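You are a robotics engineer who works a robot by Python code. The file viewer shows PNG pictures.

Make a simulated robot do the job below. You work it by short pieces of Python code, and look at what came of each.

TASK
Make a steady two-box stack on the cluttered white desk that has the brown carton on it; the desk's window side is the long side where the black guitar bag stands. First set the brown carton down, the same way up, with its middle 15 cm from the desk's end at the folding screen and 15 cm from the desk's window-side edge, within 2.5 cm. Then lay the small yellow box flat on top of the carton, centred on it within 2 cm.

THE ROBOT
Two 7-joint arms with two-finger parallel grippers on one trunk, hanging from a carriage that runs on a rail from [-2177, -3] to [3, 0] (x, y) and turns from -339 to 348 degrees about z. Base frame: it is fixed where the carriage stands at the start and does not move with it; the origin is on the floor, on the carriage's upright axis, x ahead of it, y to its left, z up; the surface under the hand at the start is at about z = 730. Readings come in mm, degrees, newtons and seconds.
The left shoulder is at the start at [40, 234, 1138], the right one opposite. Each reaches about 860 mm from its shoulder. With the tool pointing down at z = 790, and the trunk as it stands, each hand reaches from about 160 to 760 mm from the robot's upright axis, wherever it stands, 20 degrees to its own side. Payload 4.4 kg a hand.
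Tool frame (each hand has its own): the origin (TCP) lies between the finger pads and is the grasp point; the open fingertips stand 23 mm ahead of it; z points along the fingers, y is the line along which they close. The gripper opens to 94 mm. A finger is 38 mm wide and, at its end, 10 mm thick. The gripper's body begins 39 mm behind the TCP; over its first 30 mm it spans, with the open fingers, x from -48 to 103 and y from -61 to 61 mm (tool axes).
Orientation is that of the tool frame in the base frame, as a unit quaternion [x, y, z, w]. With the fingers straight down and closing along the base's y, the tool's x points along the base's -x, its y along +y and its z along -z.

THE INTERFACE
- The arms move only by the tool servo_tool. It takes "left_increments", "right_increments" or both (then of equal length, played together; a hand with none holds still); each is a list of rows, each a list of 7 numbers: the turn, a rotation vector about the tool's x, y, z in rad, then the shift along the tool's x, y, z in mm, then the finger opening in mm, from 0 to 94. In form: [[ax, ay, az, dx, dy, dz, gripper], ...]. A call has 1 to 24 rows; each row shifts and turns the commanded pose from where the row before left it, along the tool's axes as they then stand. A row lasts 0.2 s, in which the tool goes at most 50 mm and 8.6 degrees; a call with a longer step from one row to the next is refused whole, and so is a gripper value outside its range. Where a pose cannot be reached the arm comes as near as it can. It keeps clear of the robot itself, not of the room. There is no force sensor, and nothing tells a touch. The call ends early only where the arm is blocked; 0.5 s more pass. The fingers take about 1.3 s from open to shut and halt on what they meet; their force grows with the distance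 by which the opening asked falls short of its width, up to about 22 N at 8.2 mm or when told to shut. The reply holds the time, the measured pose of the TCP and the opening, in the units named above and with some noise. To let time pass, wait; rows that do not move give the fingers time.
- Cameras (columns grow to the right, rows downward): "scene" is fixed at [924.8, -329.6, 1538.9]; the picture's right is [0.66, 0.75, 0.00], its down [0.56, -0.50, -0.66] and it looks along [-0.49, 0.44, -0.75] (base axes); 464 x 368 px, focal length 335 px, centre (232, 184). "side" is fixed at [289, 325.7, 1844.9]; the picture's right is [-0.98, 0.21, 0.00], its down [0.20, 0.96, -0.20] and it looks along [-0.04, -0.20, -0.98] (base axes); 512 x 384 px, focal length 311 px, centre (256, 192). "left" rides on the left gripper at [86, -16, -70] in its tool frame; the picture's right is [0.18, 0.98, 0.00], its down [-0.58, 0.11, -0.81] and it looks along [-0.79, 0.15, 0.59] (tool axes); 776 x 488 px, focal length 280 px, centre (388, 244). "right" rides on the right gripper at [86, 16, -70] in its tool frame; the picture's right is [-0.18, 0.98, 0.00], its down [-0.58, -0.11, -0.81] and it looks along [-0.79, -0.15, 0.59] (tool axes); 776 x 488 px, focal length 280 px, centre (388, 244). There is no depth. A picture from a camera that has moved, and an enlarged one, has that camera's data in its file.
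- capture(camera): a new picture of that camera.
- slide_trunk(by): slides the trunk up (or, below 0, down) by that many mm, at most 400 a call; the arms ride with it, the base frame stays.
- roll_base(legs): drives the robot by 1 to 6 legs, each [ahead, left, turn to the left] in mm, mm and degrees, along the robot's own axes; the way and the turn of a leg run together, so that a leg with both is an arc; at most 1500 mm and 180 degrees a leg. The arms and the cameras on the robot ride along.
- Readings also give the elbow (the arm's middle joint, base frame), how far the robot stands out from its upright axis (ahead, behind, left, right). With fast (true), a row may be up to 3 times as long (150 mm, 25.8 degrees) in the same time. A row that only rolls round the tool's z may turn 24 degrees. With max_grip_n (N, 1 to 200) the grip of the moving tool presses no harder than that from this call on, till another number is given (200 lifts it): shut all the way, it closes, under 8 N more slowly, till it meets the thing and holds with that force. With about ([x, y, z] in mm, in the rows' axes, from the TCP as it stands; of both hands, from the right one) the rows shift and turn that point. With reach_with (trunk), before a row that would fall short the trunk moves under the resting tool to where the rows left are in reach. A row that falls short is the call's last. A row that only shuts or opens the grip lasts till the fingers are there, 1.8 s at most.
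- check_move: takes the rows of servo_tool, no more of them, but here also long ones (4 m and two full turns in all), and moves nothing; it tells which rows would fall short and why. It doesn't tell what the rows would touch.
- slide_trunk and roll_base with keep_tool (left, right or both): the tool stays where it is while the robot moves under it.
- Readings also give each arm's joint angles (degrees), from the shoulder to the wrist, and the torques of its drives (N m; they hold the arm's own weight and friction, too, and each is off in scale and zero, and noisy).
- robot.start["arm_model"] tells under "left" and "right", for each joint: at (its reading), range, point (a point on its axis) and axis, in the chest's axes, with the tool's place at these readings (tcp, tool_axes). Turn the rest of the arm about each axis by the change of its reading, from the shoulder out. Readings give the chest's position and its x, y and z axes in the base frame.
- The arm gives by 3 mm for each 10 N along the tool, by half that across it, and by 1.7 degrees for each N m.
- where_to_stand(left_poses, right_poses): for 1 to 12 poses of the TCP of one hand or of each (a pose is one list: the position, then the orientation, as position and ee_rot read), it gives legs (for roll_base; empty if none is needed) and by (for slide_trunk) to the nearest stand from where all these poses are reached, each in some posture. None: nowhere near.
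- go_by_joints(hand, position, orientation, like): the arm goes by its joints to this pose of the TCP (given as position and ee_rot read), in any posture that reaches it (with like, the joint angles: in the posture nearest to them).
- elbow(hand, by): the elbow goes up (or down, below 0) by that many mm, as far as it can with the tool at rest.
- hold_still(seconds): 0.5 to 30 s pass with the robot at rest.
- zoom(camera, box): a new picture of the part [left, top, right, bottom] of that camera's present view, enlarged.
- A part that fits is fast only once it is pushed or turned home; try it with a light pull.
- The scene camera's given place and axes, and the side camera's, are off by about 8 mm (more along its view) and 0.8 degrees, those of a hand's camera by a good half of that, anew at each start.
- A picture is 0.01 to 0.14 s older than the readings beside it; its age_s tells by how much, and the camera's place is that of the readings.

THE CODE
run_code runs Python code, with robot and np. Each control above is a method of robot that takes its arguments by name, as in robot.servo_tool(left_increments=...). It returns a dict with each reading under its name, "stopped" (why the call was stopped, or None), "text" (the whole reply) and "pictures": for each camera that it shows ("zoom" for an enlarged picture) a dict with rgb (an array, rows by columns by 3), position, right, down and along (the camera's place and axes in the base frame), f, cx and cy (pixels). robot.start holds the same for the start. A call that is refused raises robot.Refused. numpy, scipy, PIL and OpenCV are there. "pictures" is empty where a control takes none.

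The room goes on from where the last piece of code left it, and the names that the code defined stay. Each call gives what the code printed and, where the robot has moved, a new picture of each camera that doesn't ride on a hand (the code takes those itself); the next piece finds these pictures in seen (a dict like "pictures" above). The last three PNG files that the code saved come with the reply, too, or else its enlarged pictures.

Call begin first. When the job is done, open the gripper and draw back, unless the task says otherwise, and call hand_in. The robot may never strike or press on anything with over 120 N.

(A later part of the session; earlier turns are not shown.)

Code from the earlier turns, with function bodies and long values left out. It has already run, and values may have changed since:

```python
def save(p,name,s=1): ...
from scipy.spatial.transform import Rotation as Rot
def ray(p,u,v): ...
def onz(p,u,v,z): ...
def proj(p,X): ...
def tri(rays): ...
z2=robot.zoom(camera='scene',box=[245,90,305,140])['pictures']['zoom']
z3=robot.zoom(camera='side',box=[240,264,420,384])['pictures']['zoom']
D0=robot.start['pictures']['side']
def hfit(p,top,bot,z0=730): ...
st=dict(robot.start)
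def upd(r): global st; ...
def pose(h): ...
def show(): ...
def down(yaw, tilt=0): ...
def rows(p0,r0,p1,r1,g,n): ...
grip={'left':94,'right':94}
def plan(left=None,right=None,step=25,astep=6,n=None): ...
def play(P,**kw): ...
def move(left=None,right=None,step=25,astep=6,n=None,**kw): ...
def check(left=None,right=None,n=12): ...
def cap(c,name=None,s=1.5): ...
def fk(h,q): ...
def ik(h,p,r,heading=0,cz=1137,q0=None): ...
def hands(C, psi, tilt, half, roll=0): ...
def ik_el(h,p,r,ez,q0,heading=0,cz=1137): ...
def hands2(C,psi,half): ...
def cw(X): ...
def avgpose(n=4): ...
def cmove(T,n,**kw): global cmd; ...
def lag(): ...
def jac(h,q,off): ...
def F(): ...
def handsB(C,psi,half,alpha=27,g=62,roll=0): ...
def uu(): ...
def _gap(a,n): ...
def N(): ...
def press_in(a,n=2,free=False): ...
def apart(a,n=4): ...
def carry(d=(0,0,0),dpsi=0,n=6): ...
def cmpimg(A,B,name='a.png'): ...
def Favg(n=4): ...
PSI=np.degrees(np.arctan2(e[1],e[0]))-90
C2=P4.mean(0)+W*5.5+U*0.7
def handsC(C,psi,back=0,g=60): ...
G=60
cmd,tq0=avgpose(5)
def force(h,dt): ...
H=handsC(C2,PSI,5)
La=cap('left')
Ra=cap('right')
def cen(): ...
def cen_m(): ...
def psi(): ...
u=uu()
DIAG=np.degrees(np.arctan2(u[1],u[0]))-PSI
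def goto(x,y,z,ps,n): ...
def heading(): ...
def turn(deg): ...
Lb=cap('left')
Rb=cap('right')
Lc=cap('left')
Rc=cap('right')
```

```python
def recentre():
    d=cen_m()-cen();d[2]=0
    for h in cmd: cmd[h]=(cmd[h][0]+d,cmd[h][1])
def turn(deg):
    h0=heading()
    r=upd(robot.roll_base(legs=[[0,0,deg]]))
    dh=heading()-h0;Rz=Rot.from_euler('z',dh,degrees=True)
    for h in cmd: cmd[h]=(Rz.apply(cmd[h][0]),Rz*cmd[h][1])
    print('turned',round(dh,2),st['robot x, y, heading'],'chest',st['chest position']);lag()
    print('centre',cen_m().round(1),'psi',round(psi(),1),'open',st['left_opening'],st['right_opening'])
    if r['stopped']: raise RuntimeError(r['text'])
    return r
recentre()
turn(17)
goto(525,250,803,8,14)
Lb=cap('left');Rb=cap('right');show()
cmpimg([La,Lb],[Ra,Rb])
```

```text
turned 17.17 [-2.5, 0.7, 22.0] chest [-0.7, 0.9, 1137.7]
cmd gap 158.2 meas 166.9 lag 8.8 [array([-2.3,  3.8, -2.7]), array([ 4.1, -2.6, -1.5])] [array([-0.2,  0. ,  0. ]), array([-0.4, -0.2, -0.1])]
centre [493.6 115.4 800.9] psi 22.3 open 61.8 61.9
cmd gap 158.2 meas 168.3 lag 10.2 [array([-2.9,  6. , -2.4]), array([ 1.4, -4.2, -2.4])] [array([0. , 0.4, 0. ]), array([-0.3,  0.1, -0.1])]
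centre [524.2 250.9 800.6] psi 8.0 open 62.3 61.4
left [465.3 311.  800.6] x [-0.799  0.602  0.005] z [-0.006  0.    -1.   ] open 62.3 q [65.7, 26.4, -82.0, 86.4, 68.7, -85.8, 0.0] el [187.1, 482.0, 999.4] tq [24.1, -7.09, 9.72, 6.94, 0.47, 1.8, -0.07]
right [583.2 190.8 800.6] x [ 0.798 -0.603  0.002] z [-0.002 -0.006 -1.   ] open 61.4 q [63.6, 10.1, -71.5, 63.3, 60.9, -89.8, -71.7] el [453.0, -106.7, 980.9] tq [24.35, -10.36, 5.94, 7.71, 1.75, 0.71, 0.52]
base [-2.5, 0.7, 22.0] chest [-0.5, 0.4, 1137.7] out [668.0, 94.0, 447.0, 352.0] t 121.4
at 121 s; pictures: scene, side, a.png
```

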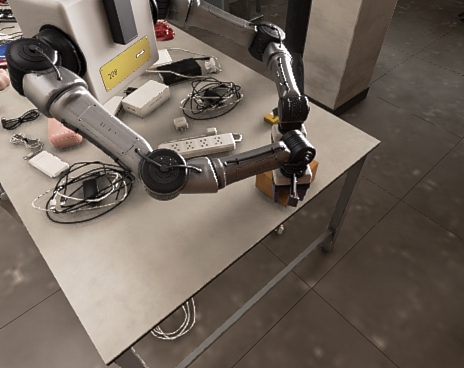

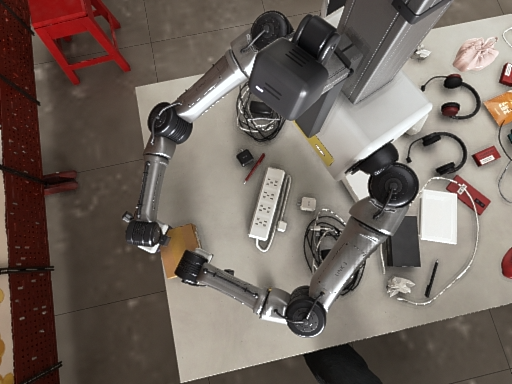

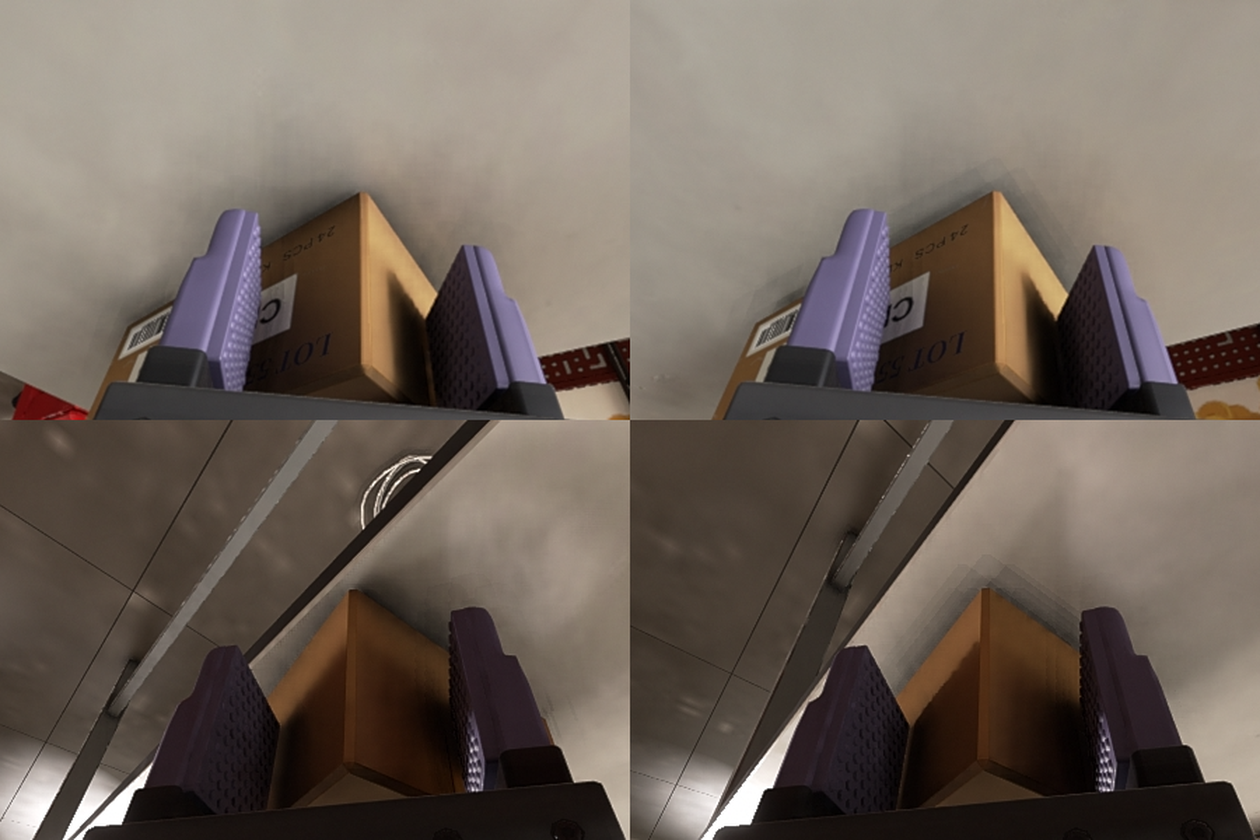

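```python
turn(13)
goto(520,372,803,1,10)
turn(13)
Lb=cap('left');Rb=cap('right');show()
cmpimg([La,Lb],[Ra,Rb])
```

```text
turned 13.05 [-2.5, 0.3, 35.2] chest [1.2, -0.3, 1138.0]
cmd gap 158.2 meas 166.3 lag 8.2 [array([-1.6,  3.5, -3.5]), array([ 3.6, -3.8, -2.4])] [array([-0.2,  0.2,  0.2]), array([-0.4, -0. ,  0. ])]
centre [456. 362. 800.] psi 21.1 open 62.3 61.4
cmd gap 158.2 meas 167.7 lag 9.6 [array([-2.4,  5.6, -4.6]), array([ 0.6, -4.3, -0.8])] [array([-0.2,  0.2,  0.5]), array([-0.4,  0. ,  0.3])]
centre [519.1 372.6 800.3] psi 1.0 open 61.7 61.4
turned 13.05 [1.2, -0.5, 48.4] chest [0.9, -1.0, 1139.0]
cmd gap 158.2 meas 166.1 lag 7.9 [array([-2.9,  3.6, -4. ]), array([ 1.7, -3.4, -1.5])] [array([-0.3,  0.1,  0.3]), array([-0.3,  0.1,  0.5])]
centre [422.  479.9 800.2] psi 14.1 open 61.7 61.4
left [357.4 532.1 799. ] x [-0.86   0.51  -0.002] z [-0.002 -0.006 -1.   ] open 61.7 q [69.6, 13.9, -81.9, 59.4, 71.6, -82.7, -33.9] el [38.1, 489.7, 1015.7] tq [25.64, -8.96, 7.49, 7.69, 1.37, 1.01, -0.12]
right [486.6 427.7 801.5] x [ 0.862 -0.507  0.002] z [-0.002 -0.006 -1.   ] open 61.4 q [64.1, 10.2, -67.9, 55.9, 59.6, -89.2, -60.0] el [457.2, 107.8, 984.3] tq [27.98, -10.19, 6.03, 6.07, 1.54, 1.1, 0.6]
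base [1.2, -0.5, 48.4] chest [0.9, -1.0, 1139.0] out [699.0, 94.0, 370.0, 356.0] t 126.6
at 127 s; pictures: scene, side, a.png
```

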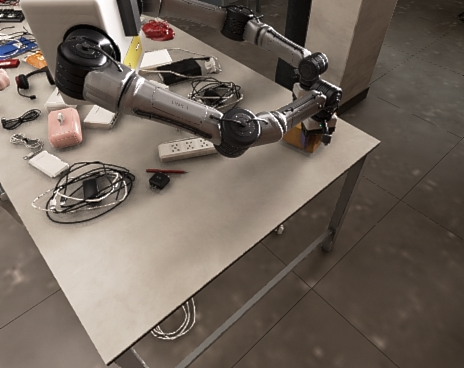

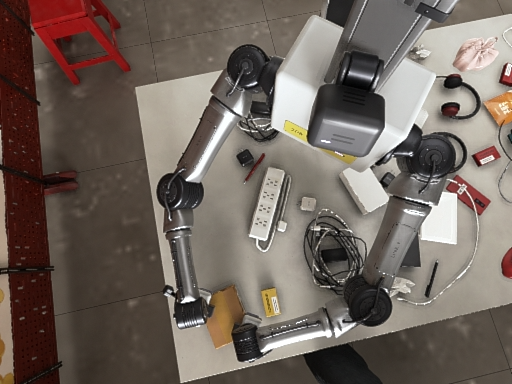

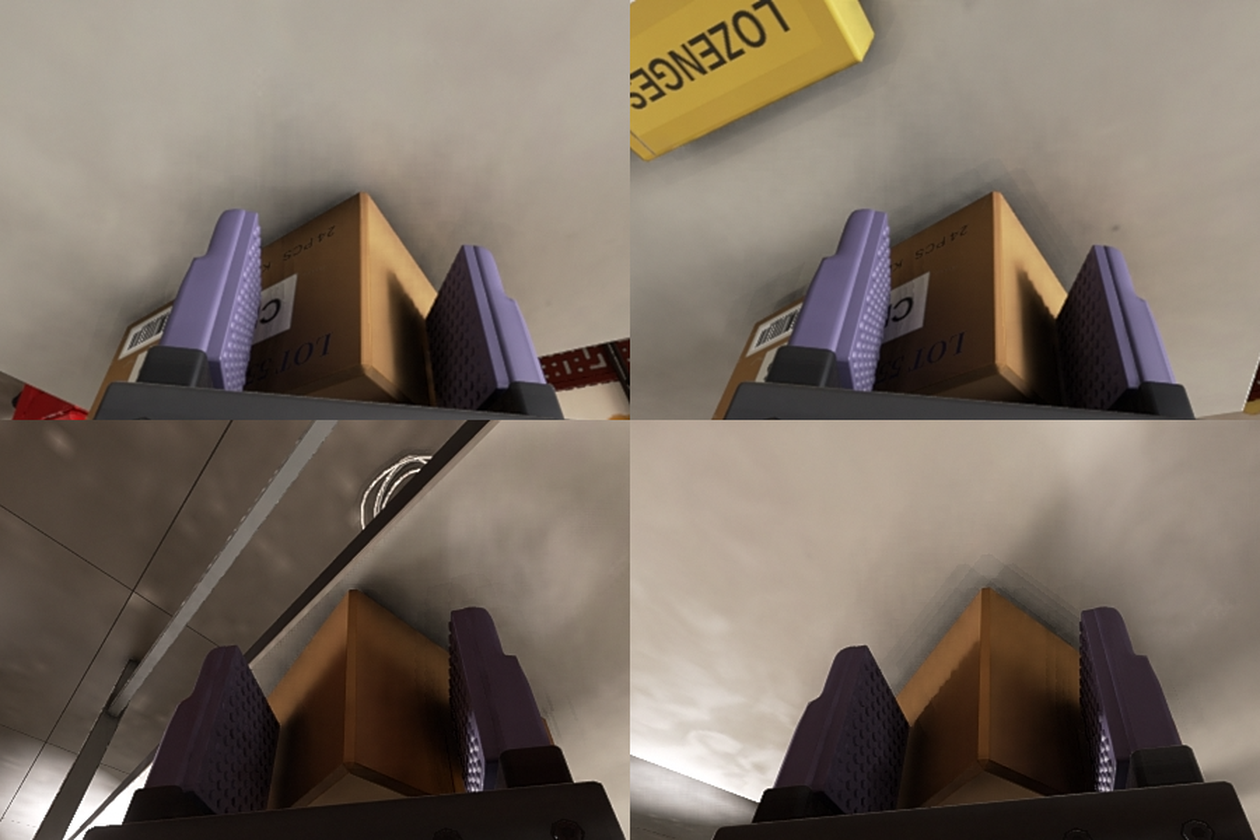

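```python
goto(459,513,803,10,8);show()
zs=robot.zoom(camera='side',box=[150,270,302,384])['pictures']['zoom'];save(zs,'a.png',2)
zc=robot.zoom(camera='scene',box=[270,70,396,170])['pictures']['zoom'];save(zc,'b.png',2)
```

```text
cmd gap 158.2 meas 167.4 lag 9.3 [array([-5.8,  4.9, -3.6]), array([-0.1, -2.6, -2.1])] [array([-0. ,  0.3,  0.3]), array([-0.3, -0. ,  0.4])]
centre [456.  514.2 800.2] psi 10.0 open 61.3 61.6
left [394.5 570.9 799.4] x [-0.822  0.569  0.003] z [-0.004 -0.001 -1.   ] open 61.3 q [72.3, 1.7, -80.3, 31.6, 72.8, -79.8, -53.2] el [104.9, 440.3, 1029.6] tq [26.42, -9.71, 5.2, 8.07, 1.61, 0.49, -0.15]
right [517.6 457.4 800.9] x [ 0.824 -0.567  0.003] z [ 0.001 -0.004 -1.   ] open 61.6 q [68.2, 2.4, -66.6, 35.2, 59.6, -84.5, -67.2] el [424.6, 146.9, 1009.7] tq [29.37, -9.38, 4.07, 7.08, 1.46, 0.65, 0.67]
base [1.1, -0.6, 48.5] chest [0.5, -0.4, 1138.2] out [742.0, 94.0, 296.0, 304.0] t 128.8
at 129 s; pictures: scene, side, a.png, b.png
```

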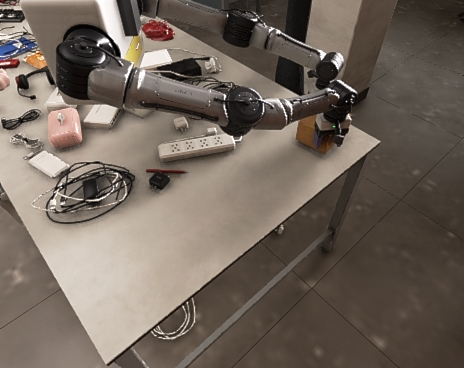

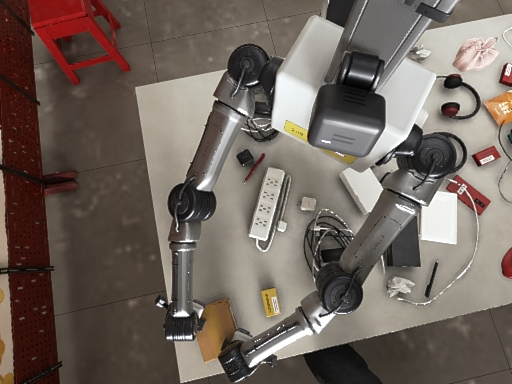

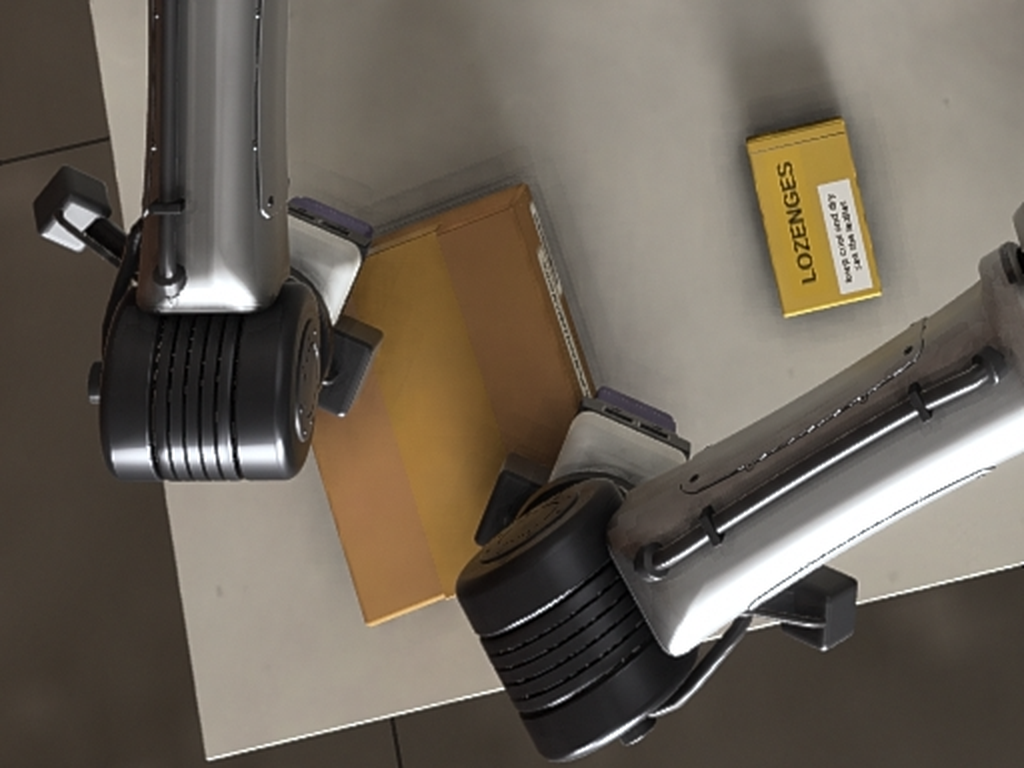

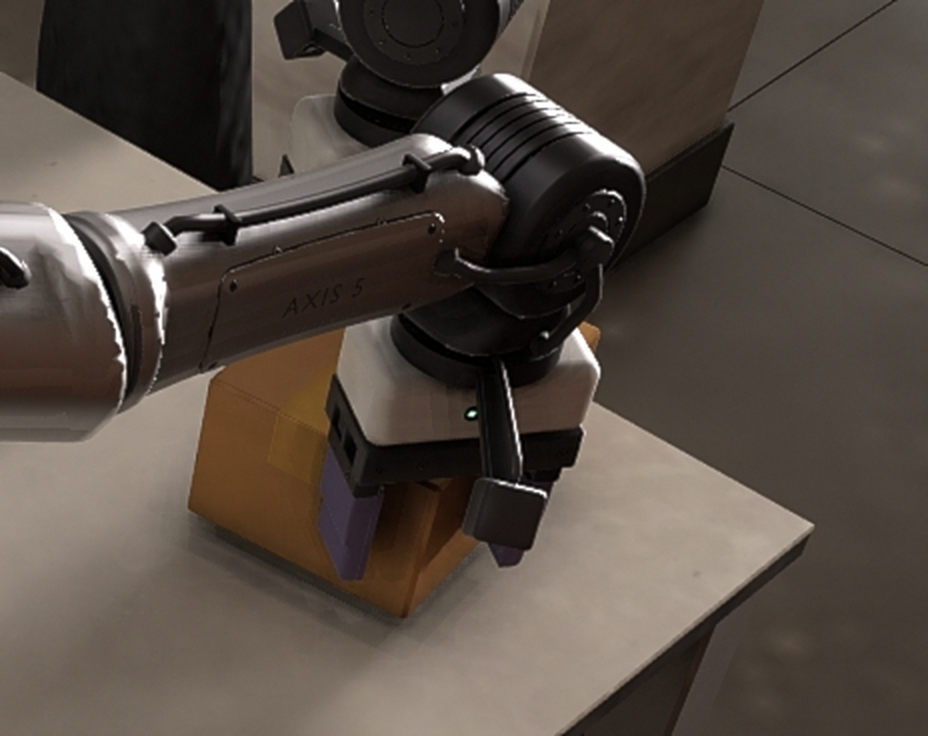

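```python
def edges(p,corner,e1,e2,M,s=2):
    K=onz(p,corner[0]/s,corner[1]/s,730);A=onz(p,e1[0]/s,e1[1]/s,730);B=onz(p,e2[0]/s,e2[1]/s,730)
    d=lambda X:abs(np.cross((X-K)/np.linalg.norm(X-K),M-K)[2])
    print('corner',K.round(1),A.round(1),B.round(1),'mid',M.round(1),'from end %.1f from window side %.1f'%(d(A),d(B)))
a=onz(zs,512/2,204/2,822);b=onz(zs,366/2,626/2,822);print(np.linalg.norm(a-b))
edges(zs,(207,760),(89,0),(1023,564),(a+b)/2)
a=onz(zc,211/2,375/2,822);b=onz(zc,599/2,325/2,822);print(np.linalg.norm(a-b))
edges(zc,(814,525),(558,735),(0,72),(a+b)/2)
```

```text
190.36639914341023
corner [612.4 670.1 730. ] [614.9 305.7 730. ] [206.7 667.2 730. ] mid [458.3 521.1 822. ] from end 155.0 from window side 147.9
191.25521963631002
corner [599.7 672.9 730. ] [601.6 461.8 730. ] [ 53.9 664.6 730. ] mid [443.3 524.3 822. ] from end 157.7 from window side 146.2
at 129 s; pictures: none, as the robot has not moved
```

```python
c=cen()
goto(c[0]+6,c[1]-3,797,10,4)
goto(c[0]+6,c[1]-3,787,10,6)
print(st['left_joint torques'],st['right_joint torques'])
_gap(+5,4);lag();print(st['left_opening'],st['right_opening'])
assert (pose('left')[0]-pose('right')[0])@uu()>166
# back each hand away along its own outward direction (tool +x)
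T={h:(cmd[h][0]+cmd[h][1].apply([18,0,0]),cmd[h][1]) for h in cmd}
assert np.linalg.norm(T['left'][0]-T['right'][0])>np.linalg.norm(cmd['left'][0]-cmd['right'][0])
print(robot.check_move(**{h+'_increments':rows(*cmd[h],*T[h],G,5) for h in T})['text'])
cmove(T,5);lag();show()
Lb=cap('left');Rb=cap('right');cmpimg([La,Lb],[Ra,Rb])
```

```text
cmd gap 158.2 meas 167.4 lag 9.2 [array([-5.1,  4.5, -4.5]), array([ 0.8, -2.7, -1.5])] [array([0.1, 0.2, 0.6]), array([-0.3, -0. ,  0.4])]
centre [462.8 510.9 794. ] psi 10.0 open 61.3 61.4
cmd gap 158.2 meas 168.9 lag 10.7 [array([-4.7,  7.3,  1.1]), array([ 2.2, -1. ,  2.8])] [array([0. , 0. , 0.3]), array([-0.3, -0. ,  0.4])]
centre [463.8 513.2 789. ] psi 10.0 open 61.5 62.0
[22.2, -11.4, 3.67, 7.76, 1.66, 1.24, -0.02] [25.15, -10.93, 3.12, 6.32, 1.64, 1.47, 0.85]
cmd gap 168.2 meas 169.0 lag 0.9 [array([-0.7,  3.6, -0.5]), array([-1.8,  1. ,  0.4])] [array([-0.1,  0. ,  0.2]), array([0. , 0. , 0.4])]
60.6 60.6
every row is in reach
cmd gap 203.9 meas 203.1 lag -0.8 [array([-1.4,  1.6, -1.1]), array([-3. ,  1.2, -0.3])] [array([ 0.1, -0. , -0. ]), array([-0.3, -0. ,  0.4])]
left [386.4 578.3 785.9] x [-0.819  0.574  0.001] z [ 0.001  0.002 -1.   ] open 60.0 q [71.0, 2.1, -79.6, 30.2, 72.1, -78.4, -55.3] el [102.0, 440.4, 1023.4] tq [25.56, -1.29, 3.43, 3.66, 0.23, -0.1, -0.12]
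right [539.2 444.5 786.7] x [ 0.824 -0.567  0.003] z [ 0.001 -0.004 -1.   ] open 59.9 q [67.4, 3.6, -65.9, 33.1, 59.3, -82.8, -70.2] el [428.9, 139.7, 1005.0] tq [27.4, -1.9, 3.24, 2.93, 0.19, -0.23, 0.53]
base [1.1, -0.6, 48.5] chest [-1.4, -0.1, 1138.8] out [742.0, 94.0, 297.0, 310.0] t 133.9
at 134 s; pictures: scene, side, a.png
```

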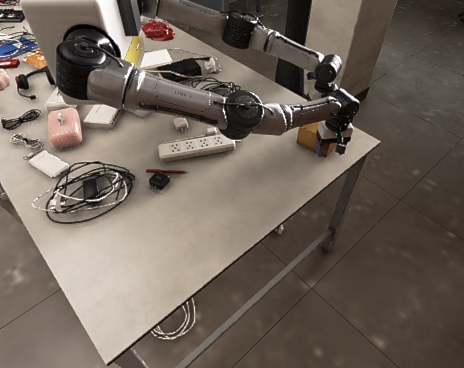

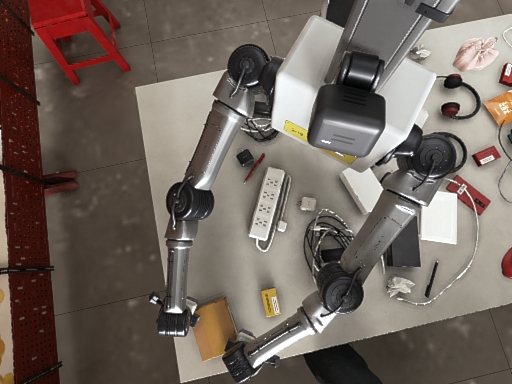

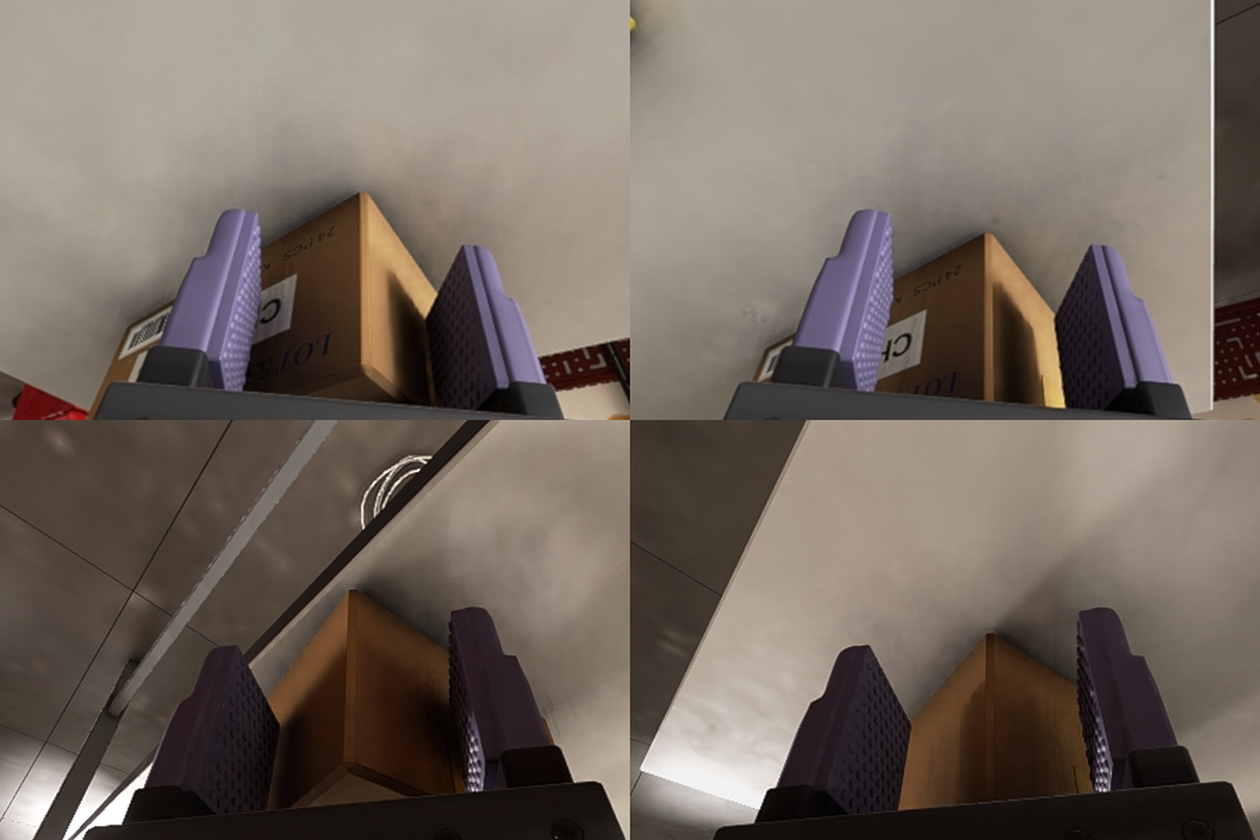

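```python
pl,rl=pose('left');pr,rr=pose('right')
T=dict(left=(pl+[0,0,120],rl),right=(pr+[0,0,120],rr));check(**T)
r=move(**T,step=12)
Rh=Rot.from_euler('z',heading(),degrees=True)
T=dict(left=(Rh.apply([520,190,930]),down(heading()+20)),right=(Rh.apply([480,-230,940]),down(heading()+40)))
grip['left']=grip['right']=80
check(**T)
r=move(**T,step=20,astep=6);show()
r=upd(robot.roll_base(legs=[[0,0,-33]]));show()
zs=robot.zoom(camera='side',box=[150,270,302,384])['pictures']['zoom'];save(zs,'a.png',2)
zc=robot.zoom(camera='scene',box=[250,70,396,186])['pictures']['zoom'];save(zc,'b.png',2)
```

```text
every row is in reach
every row is in reach
left [202.6 514.8 928.2] x [-0.368 -0.93   0.001] z [ 0.004 -0.002 -1.   ] open 79.9 q [69.0, 39.8, -68.8, 103.7, 75.9, -100.4, 79.4] el [-118.4, 547.0, 1037.3] tq [19.96, 0.38, 7.91, 3.23, 0.33, -0.05, -0.14]
right [488.5 207.5 940.2] x [-0.037 -0.999 -0.003] z [ 0.     0.003 -1.   ] open 80.0 q [67.6, 48.0, -67.0, 113.2, 78.4, -101.1, 21.6] el [566.4, -104.4, 1043.4] tq [20.17, 1.63, 7.17, 0.74, 0.19, -0.37, 0.55]
base [1.1, -0.6, 48.5] chest [-0.3, 0.6, 1138.4] out [572.0, 94.0, 530.0, 570.0] t 140.3
left [447.1 323.8 928.3] x [-0.813 -0.583  0.001] z [ 0.001 -0.002 -1.   ] open 79.9 q [69.0, 39.7, -68.9, 103.7, 76.0, -100.4, 79.3] el [192.2, 524.6, 1038.0] tq [19.42, 1.47, 7.71, 3.31, 0.16, -0.06, -0.01]
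right [523.4 -87.4 940.3] x [-0.567 -0.824  0.001] z [ 0.001 -0.002 -1.   ] open 80.0 q [67.6, 47.9, -67.0, 113.1, 78.4, -101.2, 21.5] el [419.4, -392.8, 1045.0] tq [19.93, 1.82, 7.01, 1.38, 0.21, -0.25, 0.56]
base [-0.9, -2.4, 15.8] chest [-0.0, 0.5, 1138.4] out [572.0, 94.0, 529.0, 571.0] t 142.6
at 143 s; pictures: scene, side, a.png, b.png
```

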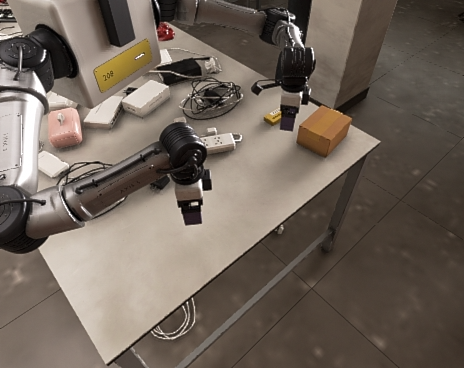

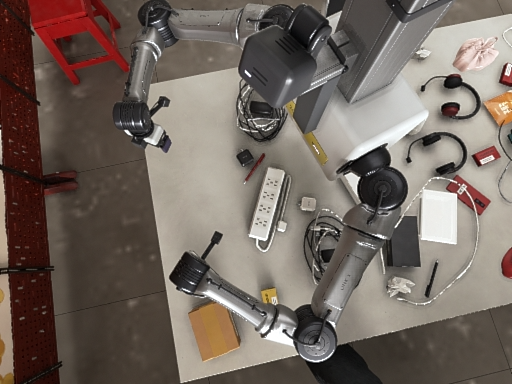

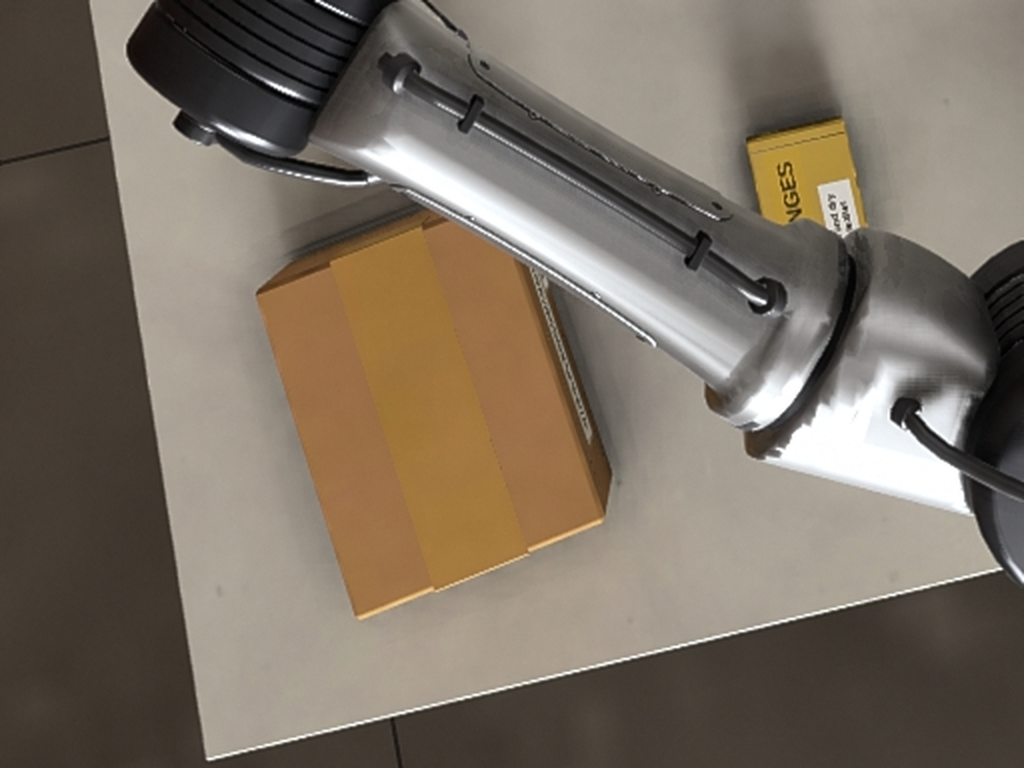

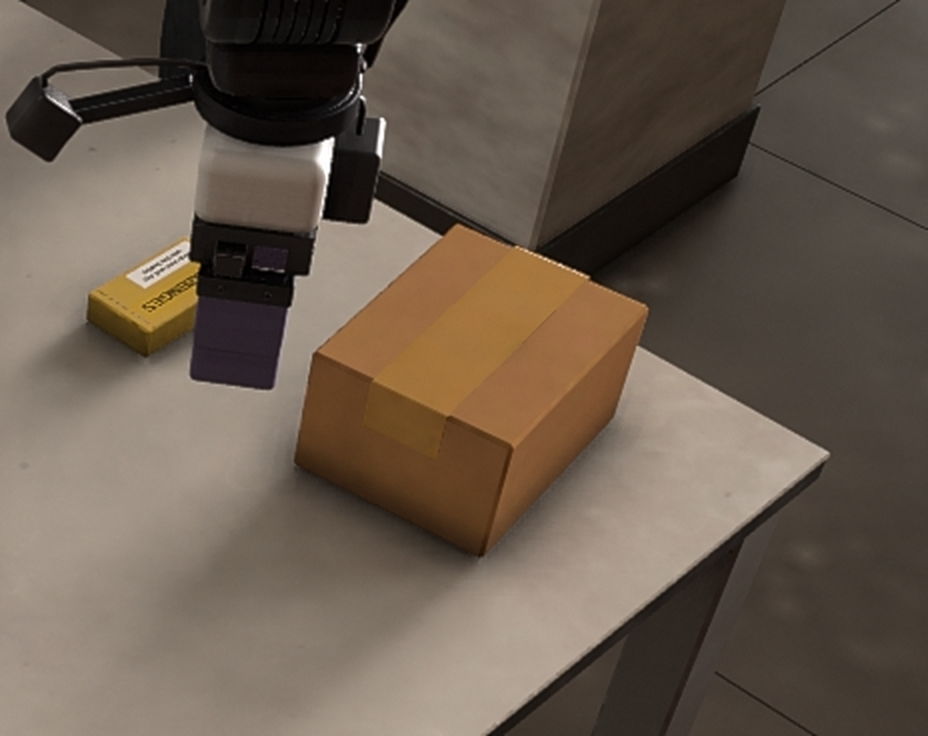

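```python
a=onz(zs,257/2,294/2,810);b=onz(zs,605/2,519/2,810);c=onz(zs,358/2,619/2,810);print(np.linalg.norm(a-b),np.linalg.norm(a-c),np.linalg.norm(b-c))
edges(zs,(207,760),(89,0),(1000,570),(a+b)/2);Mside=(a+b)/2
P4=np.array([onz(zc,u/2,v/2,810) for u,v in((458,223),(649,307),(513,448),(314,352))]);print([round(np.linalg.norm(P4[i]-P4[i-1])) for i in range(4)])
edges(zc,(830,453),(487,735),(18,0),P4.mean(0));Mscene=P4.mean(0)
a=onz(zc,295/2,463/2,730);b=onz(zc,614/2,418/2,730);edges(zc,(830,453),(487,735),(18,0),(a+b)/2)
Ys=np.mean([onz(z3,*c,748) for c in [(59,121),(102,114),(117,184),(74,193)]],0);Yc=np.mean([onz(z2,*c,748) for c in [(149,194),(264,127),(331,170),(219,238)]],0)
print('yellow - carton: side',(Ys-Mside).round(1),'scene',(Yc-Mscene).round(1))
tgt=([272,480,900],down(90));check(left=tgt)
r=move(left=tgt,step=15);show()
tgt=([272,480,830],down(90))
r=move(left=tgt,step=12);show()
Lh=cap('left','l.png')
```

```text
190.13359917049712 148.56701160620665 119.1523083871677
corner [612.4 670.1 730. ] [614.9 305.7 730. ] [218.4 667.5 730. ] mid [464.9 520.  810. ] from end 148.5 from window side 149.2
[151, 119, 151, 120]
corner [600.1 673.  730. ] [603.1 358.1 730. ] [-54.8 664.1 730. ] mid [452.2 521.5 810. ] from end 149.4 from window side 149.5
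corner [600.1 673.  730. ] [603.1 358.1 730. ] [-54.8 664.1 730. ] mid [452.6 522.9 730. ] from end 148.9 from window side 148.1
yellow - carton: side [-192.8  -33.3  -62. ] scene [-193.6  -35.1  -62. ]
every row is in reach
left [272.2 479.2 900.7] x [-0.004 -1.    -0.001] z [ 0.001  0.001 -1.   ] open 79.9 q [52.2, 76.6, -60.8, 123.0, 78.7, -87.9, 118.4] el [-29.9, 609.7, 1080.7] tq [11.19, 7.28, 7.12, 3.17, 0.29, -0.17, -0.09]
right [523.2 -87.3 940.2] x [-0.567 -0.824  0.001] z [ 0.001 -0.002 -1.   ] open 80.0 q [67.6, 47.9, -67.0, 113.1, 78.4, -101.2, 21.5] el [419.4, -392.8, 1045.0] tq [20.39, 1.64, 6.9, 0.95, 0.14, -0.32, 0.55]
base [-0.9, -2.4, 15.8] chest [-0.1, 0.8, 1138.4] out [531.0, 94.0, 668.0, 570.0] t 146.2
left [272.5 480.4 828.4] x [ 0.006 -1.    -0.001] z [-0.001  0.001 -1.   ] open 79.9 q [46.9, 74.1, -66.5, 118.8, 71.3, -79.5, 118.5] el [-24.2, 604.4, 1059.0] tq [10.68, 9.18, 7.33, 4.52, 0.14, -0.07, -0.02]
right [523.3 -87.3 940.2] x [-0.567 -0.824  0.001] z [ 0.001 -0.002 -1.   ] open 80.0 q [67.4, 47.9, -67.1, 113.0, 78.2, -101.0, 21.4] el [421.4, -392.9, 1042.4] tq [19.79, 1.99, 7.49, 1.1, 0.17, -0.36, 0.56]
base [-0.9, -2.4, 15.8] chest [-0.1, 0.0, 1140.9] out [531.0, 94.0, 662.0, 570.0] t 147.7
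at 148 s; pictures: scene, side, l.png
```

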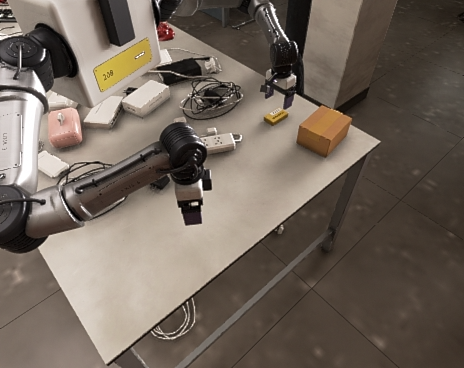

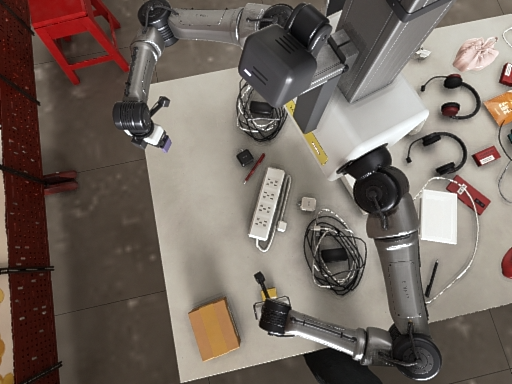

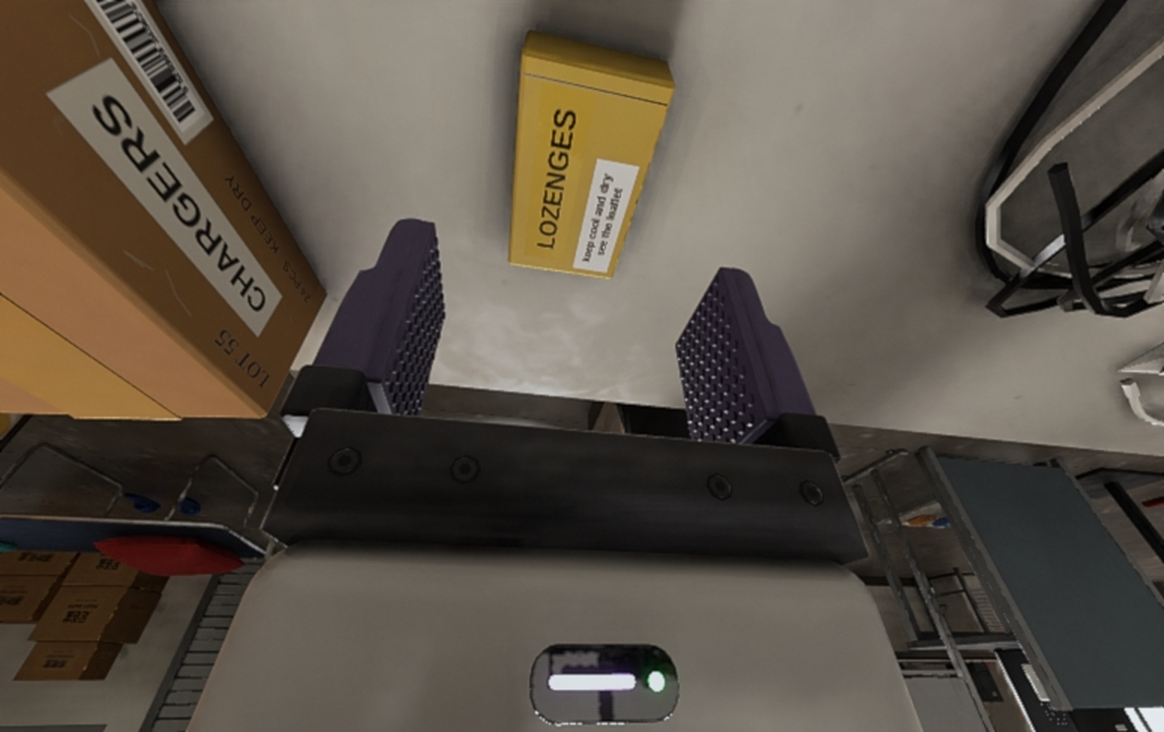

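```python
cs=[(522,54),(674,86),(612,279),(509,262)]
Y=np.array([onz(Lh,u/1.5,v/1.5,749) for u,v in cs]);print(Y.round(1),Y.mean(0))
tgt=([271,479,785],down(90))
r=move(left=tgt,step=10);show()
Li=cap('left','l.png')
zc=robot.zoom(camera='scene',box=[245,75,321,135])['pictures']['zoom'];save(zc,'b.png',2)
```

```text
[[297.1 442.1 749. ]
 [249.5 441.5 749. ]
 [248.9 522.9 749. ]
 [296.8 521.9 749. ]] [273.07420965 482.09016096 749.        ]
left [271.6 478.7 784.8] x [-0.006 -1.     0.001] z [-0.001 -0.001 -1.   ] open 79.9 q [43.2, 71.8, -68.3, 115.3, 67.3, -75.2, 117.7] el [-16.9, 596.9, 1040.8] tq [10.79, 9.7, 6.72, 4.61, 0.09, -0.02, -0.09]
right [523.3 -87.5 940.3] x [-0.567 -0.824  0.001] z [ 0.001 -0.002 -1.   ] open 80.0 q [67.4, 47.9, -67.1, 113.0, 78.2, -101.0, 21.4] el [417.5, -391.4, 1048.9] tq [20.05, 2.29, 7.16, 1.29, 0.11, -0.19, 0.49]
base [-0.9, -2.4, 15.8] chest [-0.2, -0.1, 1140.9] out [531.0, 94.0, 657.0, 570.0] t 149.1
at 149 s; pictures: scene, side, l.png, b.png
```

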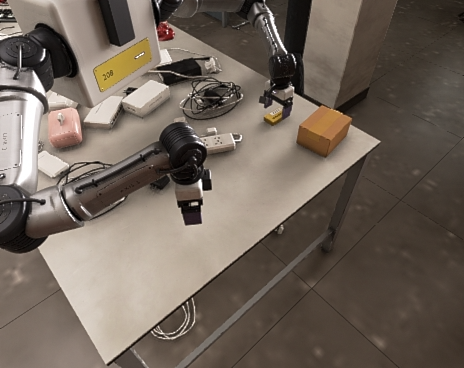

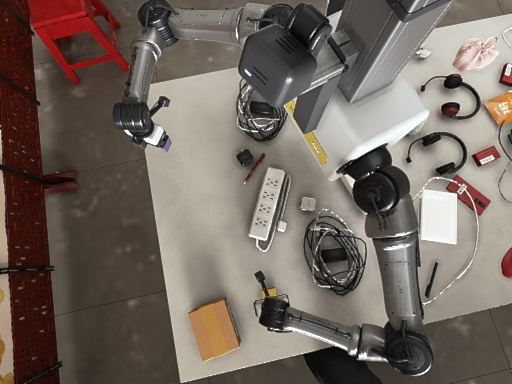

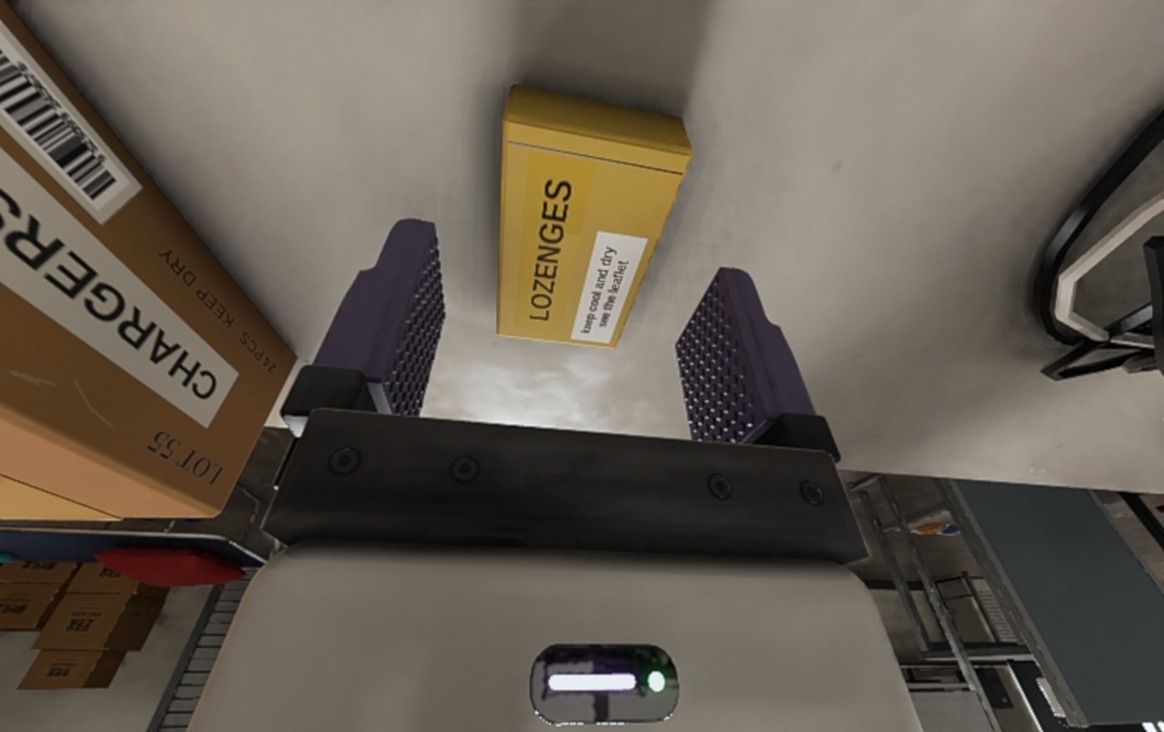

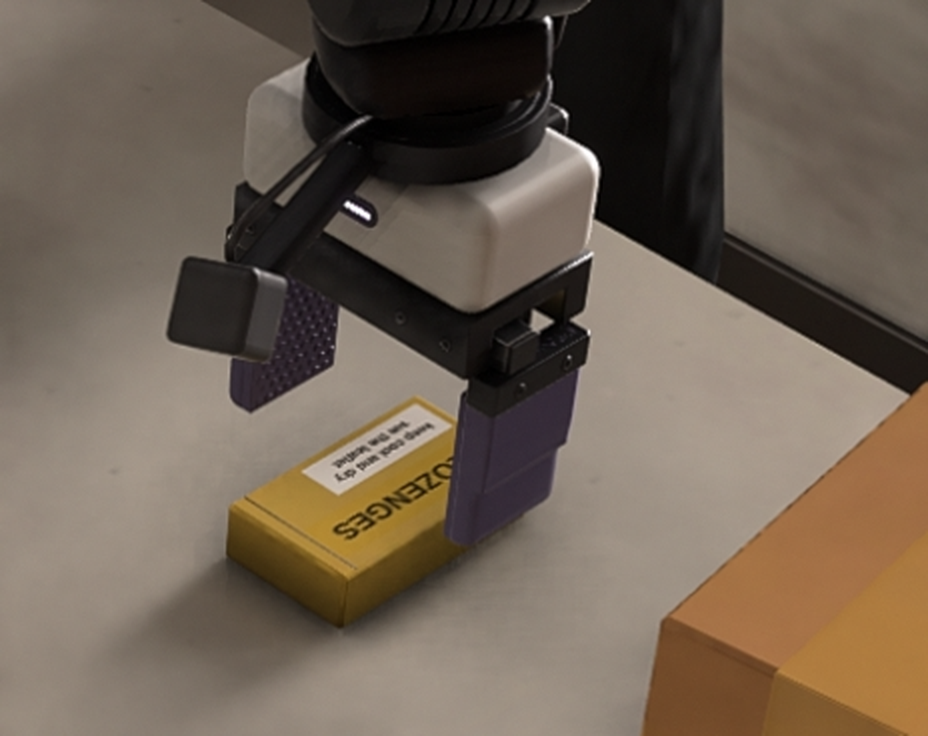

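```python
cs2=[(503,120),(693,153),(614,348),(497,334)]
print([tri([ray(Lh,a[0]/1.5,a[1]/1.5),ray(Li,b[0]/1.5,b[1]/1.5)])[0].round(1) for a,b in zip(cs,cs2)])
p,rr=pose('left')
f1=onz(zc,250/2,412/2,p[2]-23);f2=onz(zc,452/2,540/2,p[2]-23)
off=(f1+f2)/2-(p+[0,-19,-23]);print(f1,f2,off,'yellow',Yc-off)
tgt=([272,480,759],down(90))
r=move(left=tgt,step=6);show()
Lj=cap('left')
grip['left']=0
r=upd(robot.servo_tool(left_increments=[[0,0,0,0,0,0,0]],max_grip_n=7));print(st['left_opening'])
upd(robot.hold_still(seconds=1.0));print(st['left_opening'])
Li=cap('left','l.png')
zc=robot.zoom(camera='scene',box=[245,75,321,135])['pictures']['zoom'];save(zc,'b.png',2)
```

```text
[array([297.2, 446.8, 735.2]), array([248. , 441.5, 746.7]), array([246.3, 529.3, 741.5]), array([296.3, 527.6, 742.5])]
[216.92683064 468.5629765  761.8       ] [302.58418945 468.81594843 761.8       ] [-11.84448995   8.98946247   0.        ] yellow [270.41634761 477.34533325 748.        ]
left [270.8 480.3 759. ] x [ 0.006 -1.    -0.001] z [-0.001  0.001 -1.   ] open 79.9 q [41.1, 70.3, -69.2, 112.6, 65.3, -72.7, 117.6] el [-12.0, 594.3, 1028.5] tq [11.03, 9.82, 6.57, 4.35, 0.12, 0.02, -0.04]
right [523.4 -87.3 940.4] x [-0.567 -0.824  0.001] z [ 0.001 -0.002 -1.   ] open 80.0 q [67.4, 47.9, -67.1, 113.0, 78.2, -101.0, 21.4] el [419.0, -394.3, 1045.1] tq [19.7, 1.92, 6.65, 0.65, 0.18, -0.25, 0.5]
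base [-0.9, -2.4, 15.8] chest [-0.1, 0.0, 1140.9] out [531.0, 94.0, 653.0, 570.0] t 150.4
49.2
49.4
at 154 s; pictures: scene, side, l.png, b.png
```

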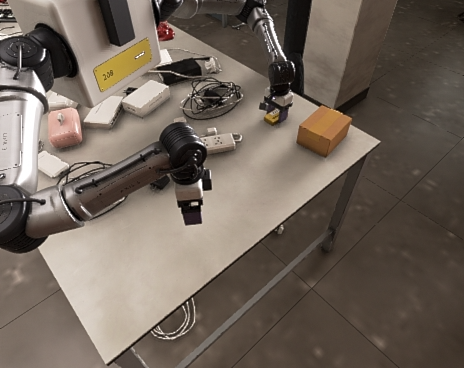

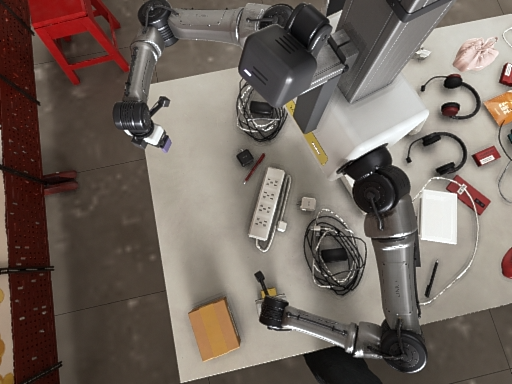

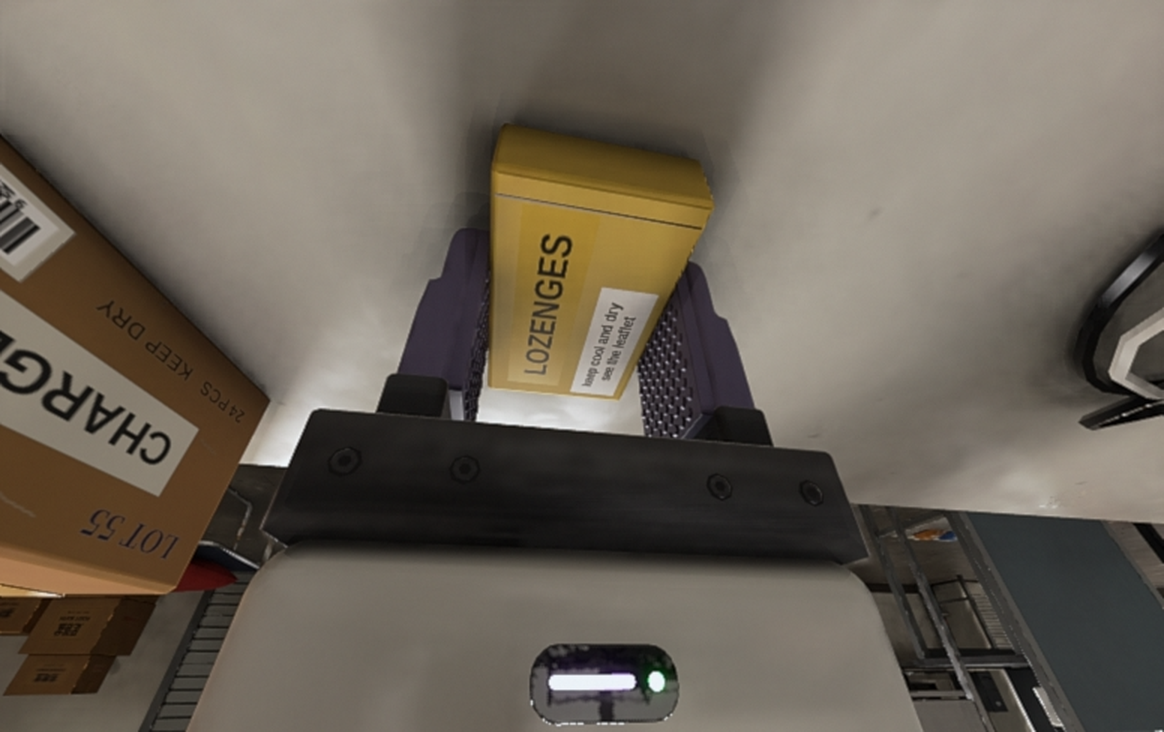

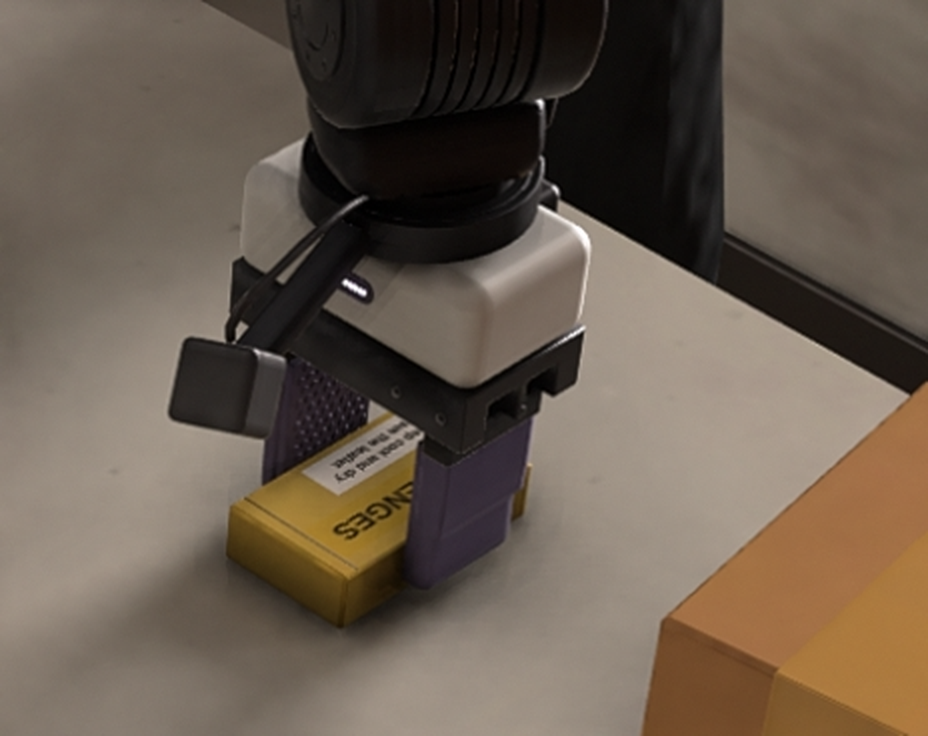

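```python
pg,rg=pose('left');print(pg)
r=move(left=(pg+[0,0,15],down(90)),step=5);Lk=cap('left');print(st['left_opening'])
assert st['left_opening']>46
r=move(left=([272,480,880],down(90)),step=14)
tgt=([464,514,880],down(100));check(left=tgt)
r=move(left=tgt,step=16)
r=move(left=([464,514,852],down(100)),step=7);show()
Ll=cap('left','l.png')
zc=robot.zoom(camera='scene',box=[280,80,376,160])['pictures']['zoom'];save(zc,'b.png',2)
cmpimg([Li,Lk],[Ll,Ll])
```

```text
[270.7 480.1 758.8]
49.9
every row is in reach
left [464.7 514.3 854. ] x [ 0.178 -0.984  0.003] z [ 0.003 -0.003 -1.   ] open 0.0 q [62.1, 48.2, -64.7, 80.4, 71.6, -90.4, 112.3] el [139.2, 556.2, 1018.0] tq [19.41, 4.52, 7.43, 4.01, 0.16, -0.03, -0.02]
right [523.3 -87.4 940.3] x [-0.567 -0.824  0.001] z [ 0.001 -0.002 -1.   ] open 80.0 q [67.7, 47.9, -66.9, 113.1, 78.5, -101.3, 21.5] el [419.0, -390.7, 1045.0] tq [20.07, 2.15, 7.04, 0.85, 0.19, -0.21, 0.45]
base [-0.9, -2.4, 15.8] chest [0.9, 0.4, 1135.7] out [639.0, 94.0, 574.0, 570.0] t 162.5
at 163 s; pictures: scene, side, l.png, b.png, a.png
```

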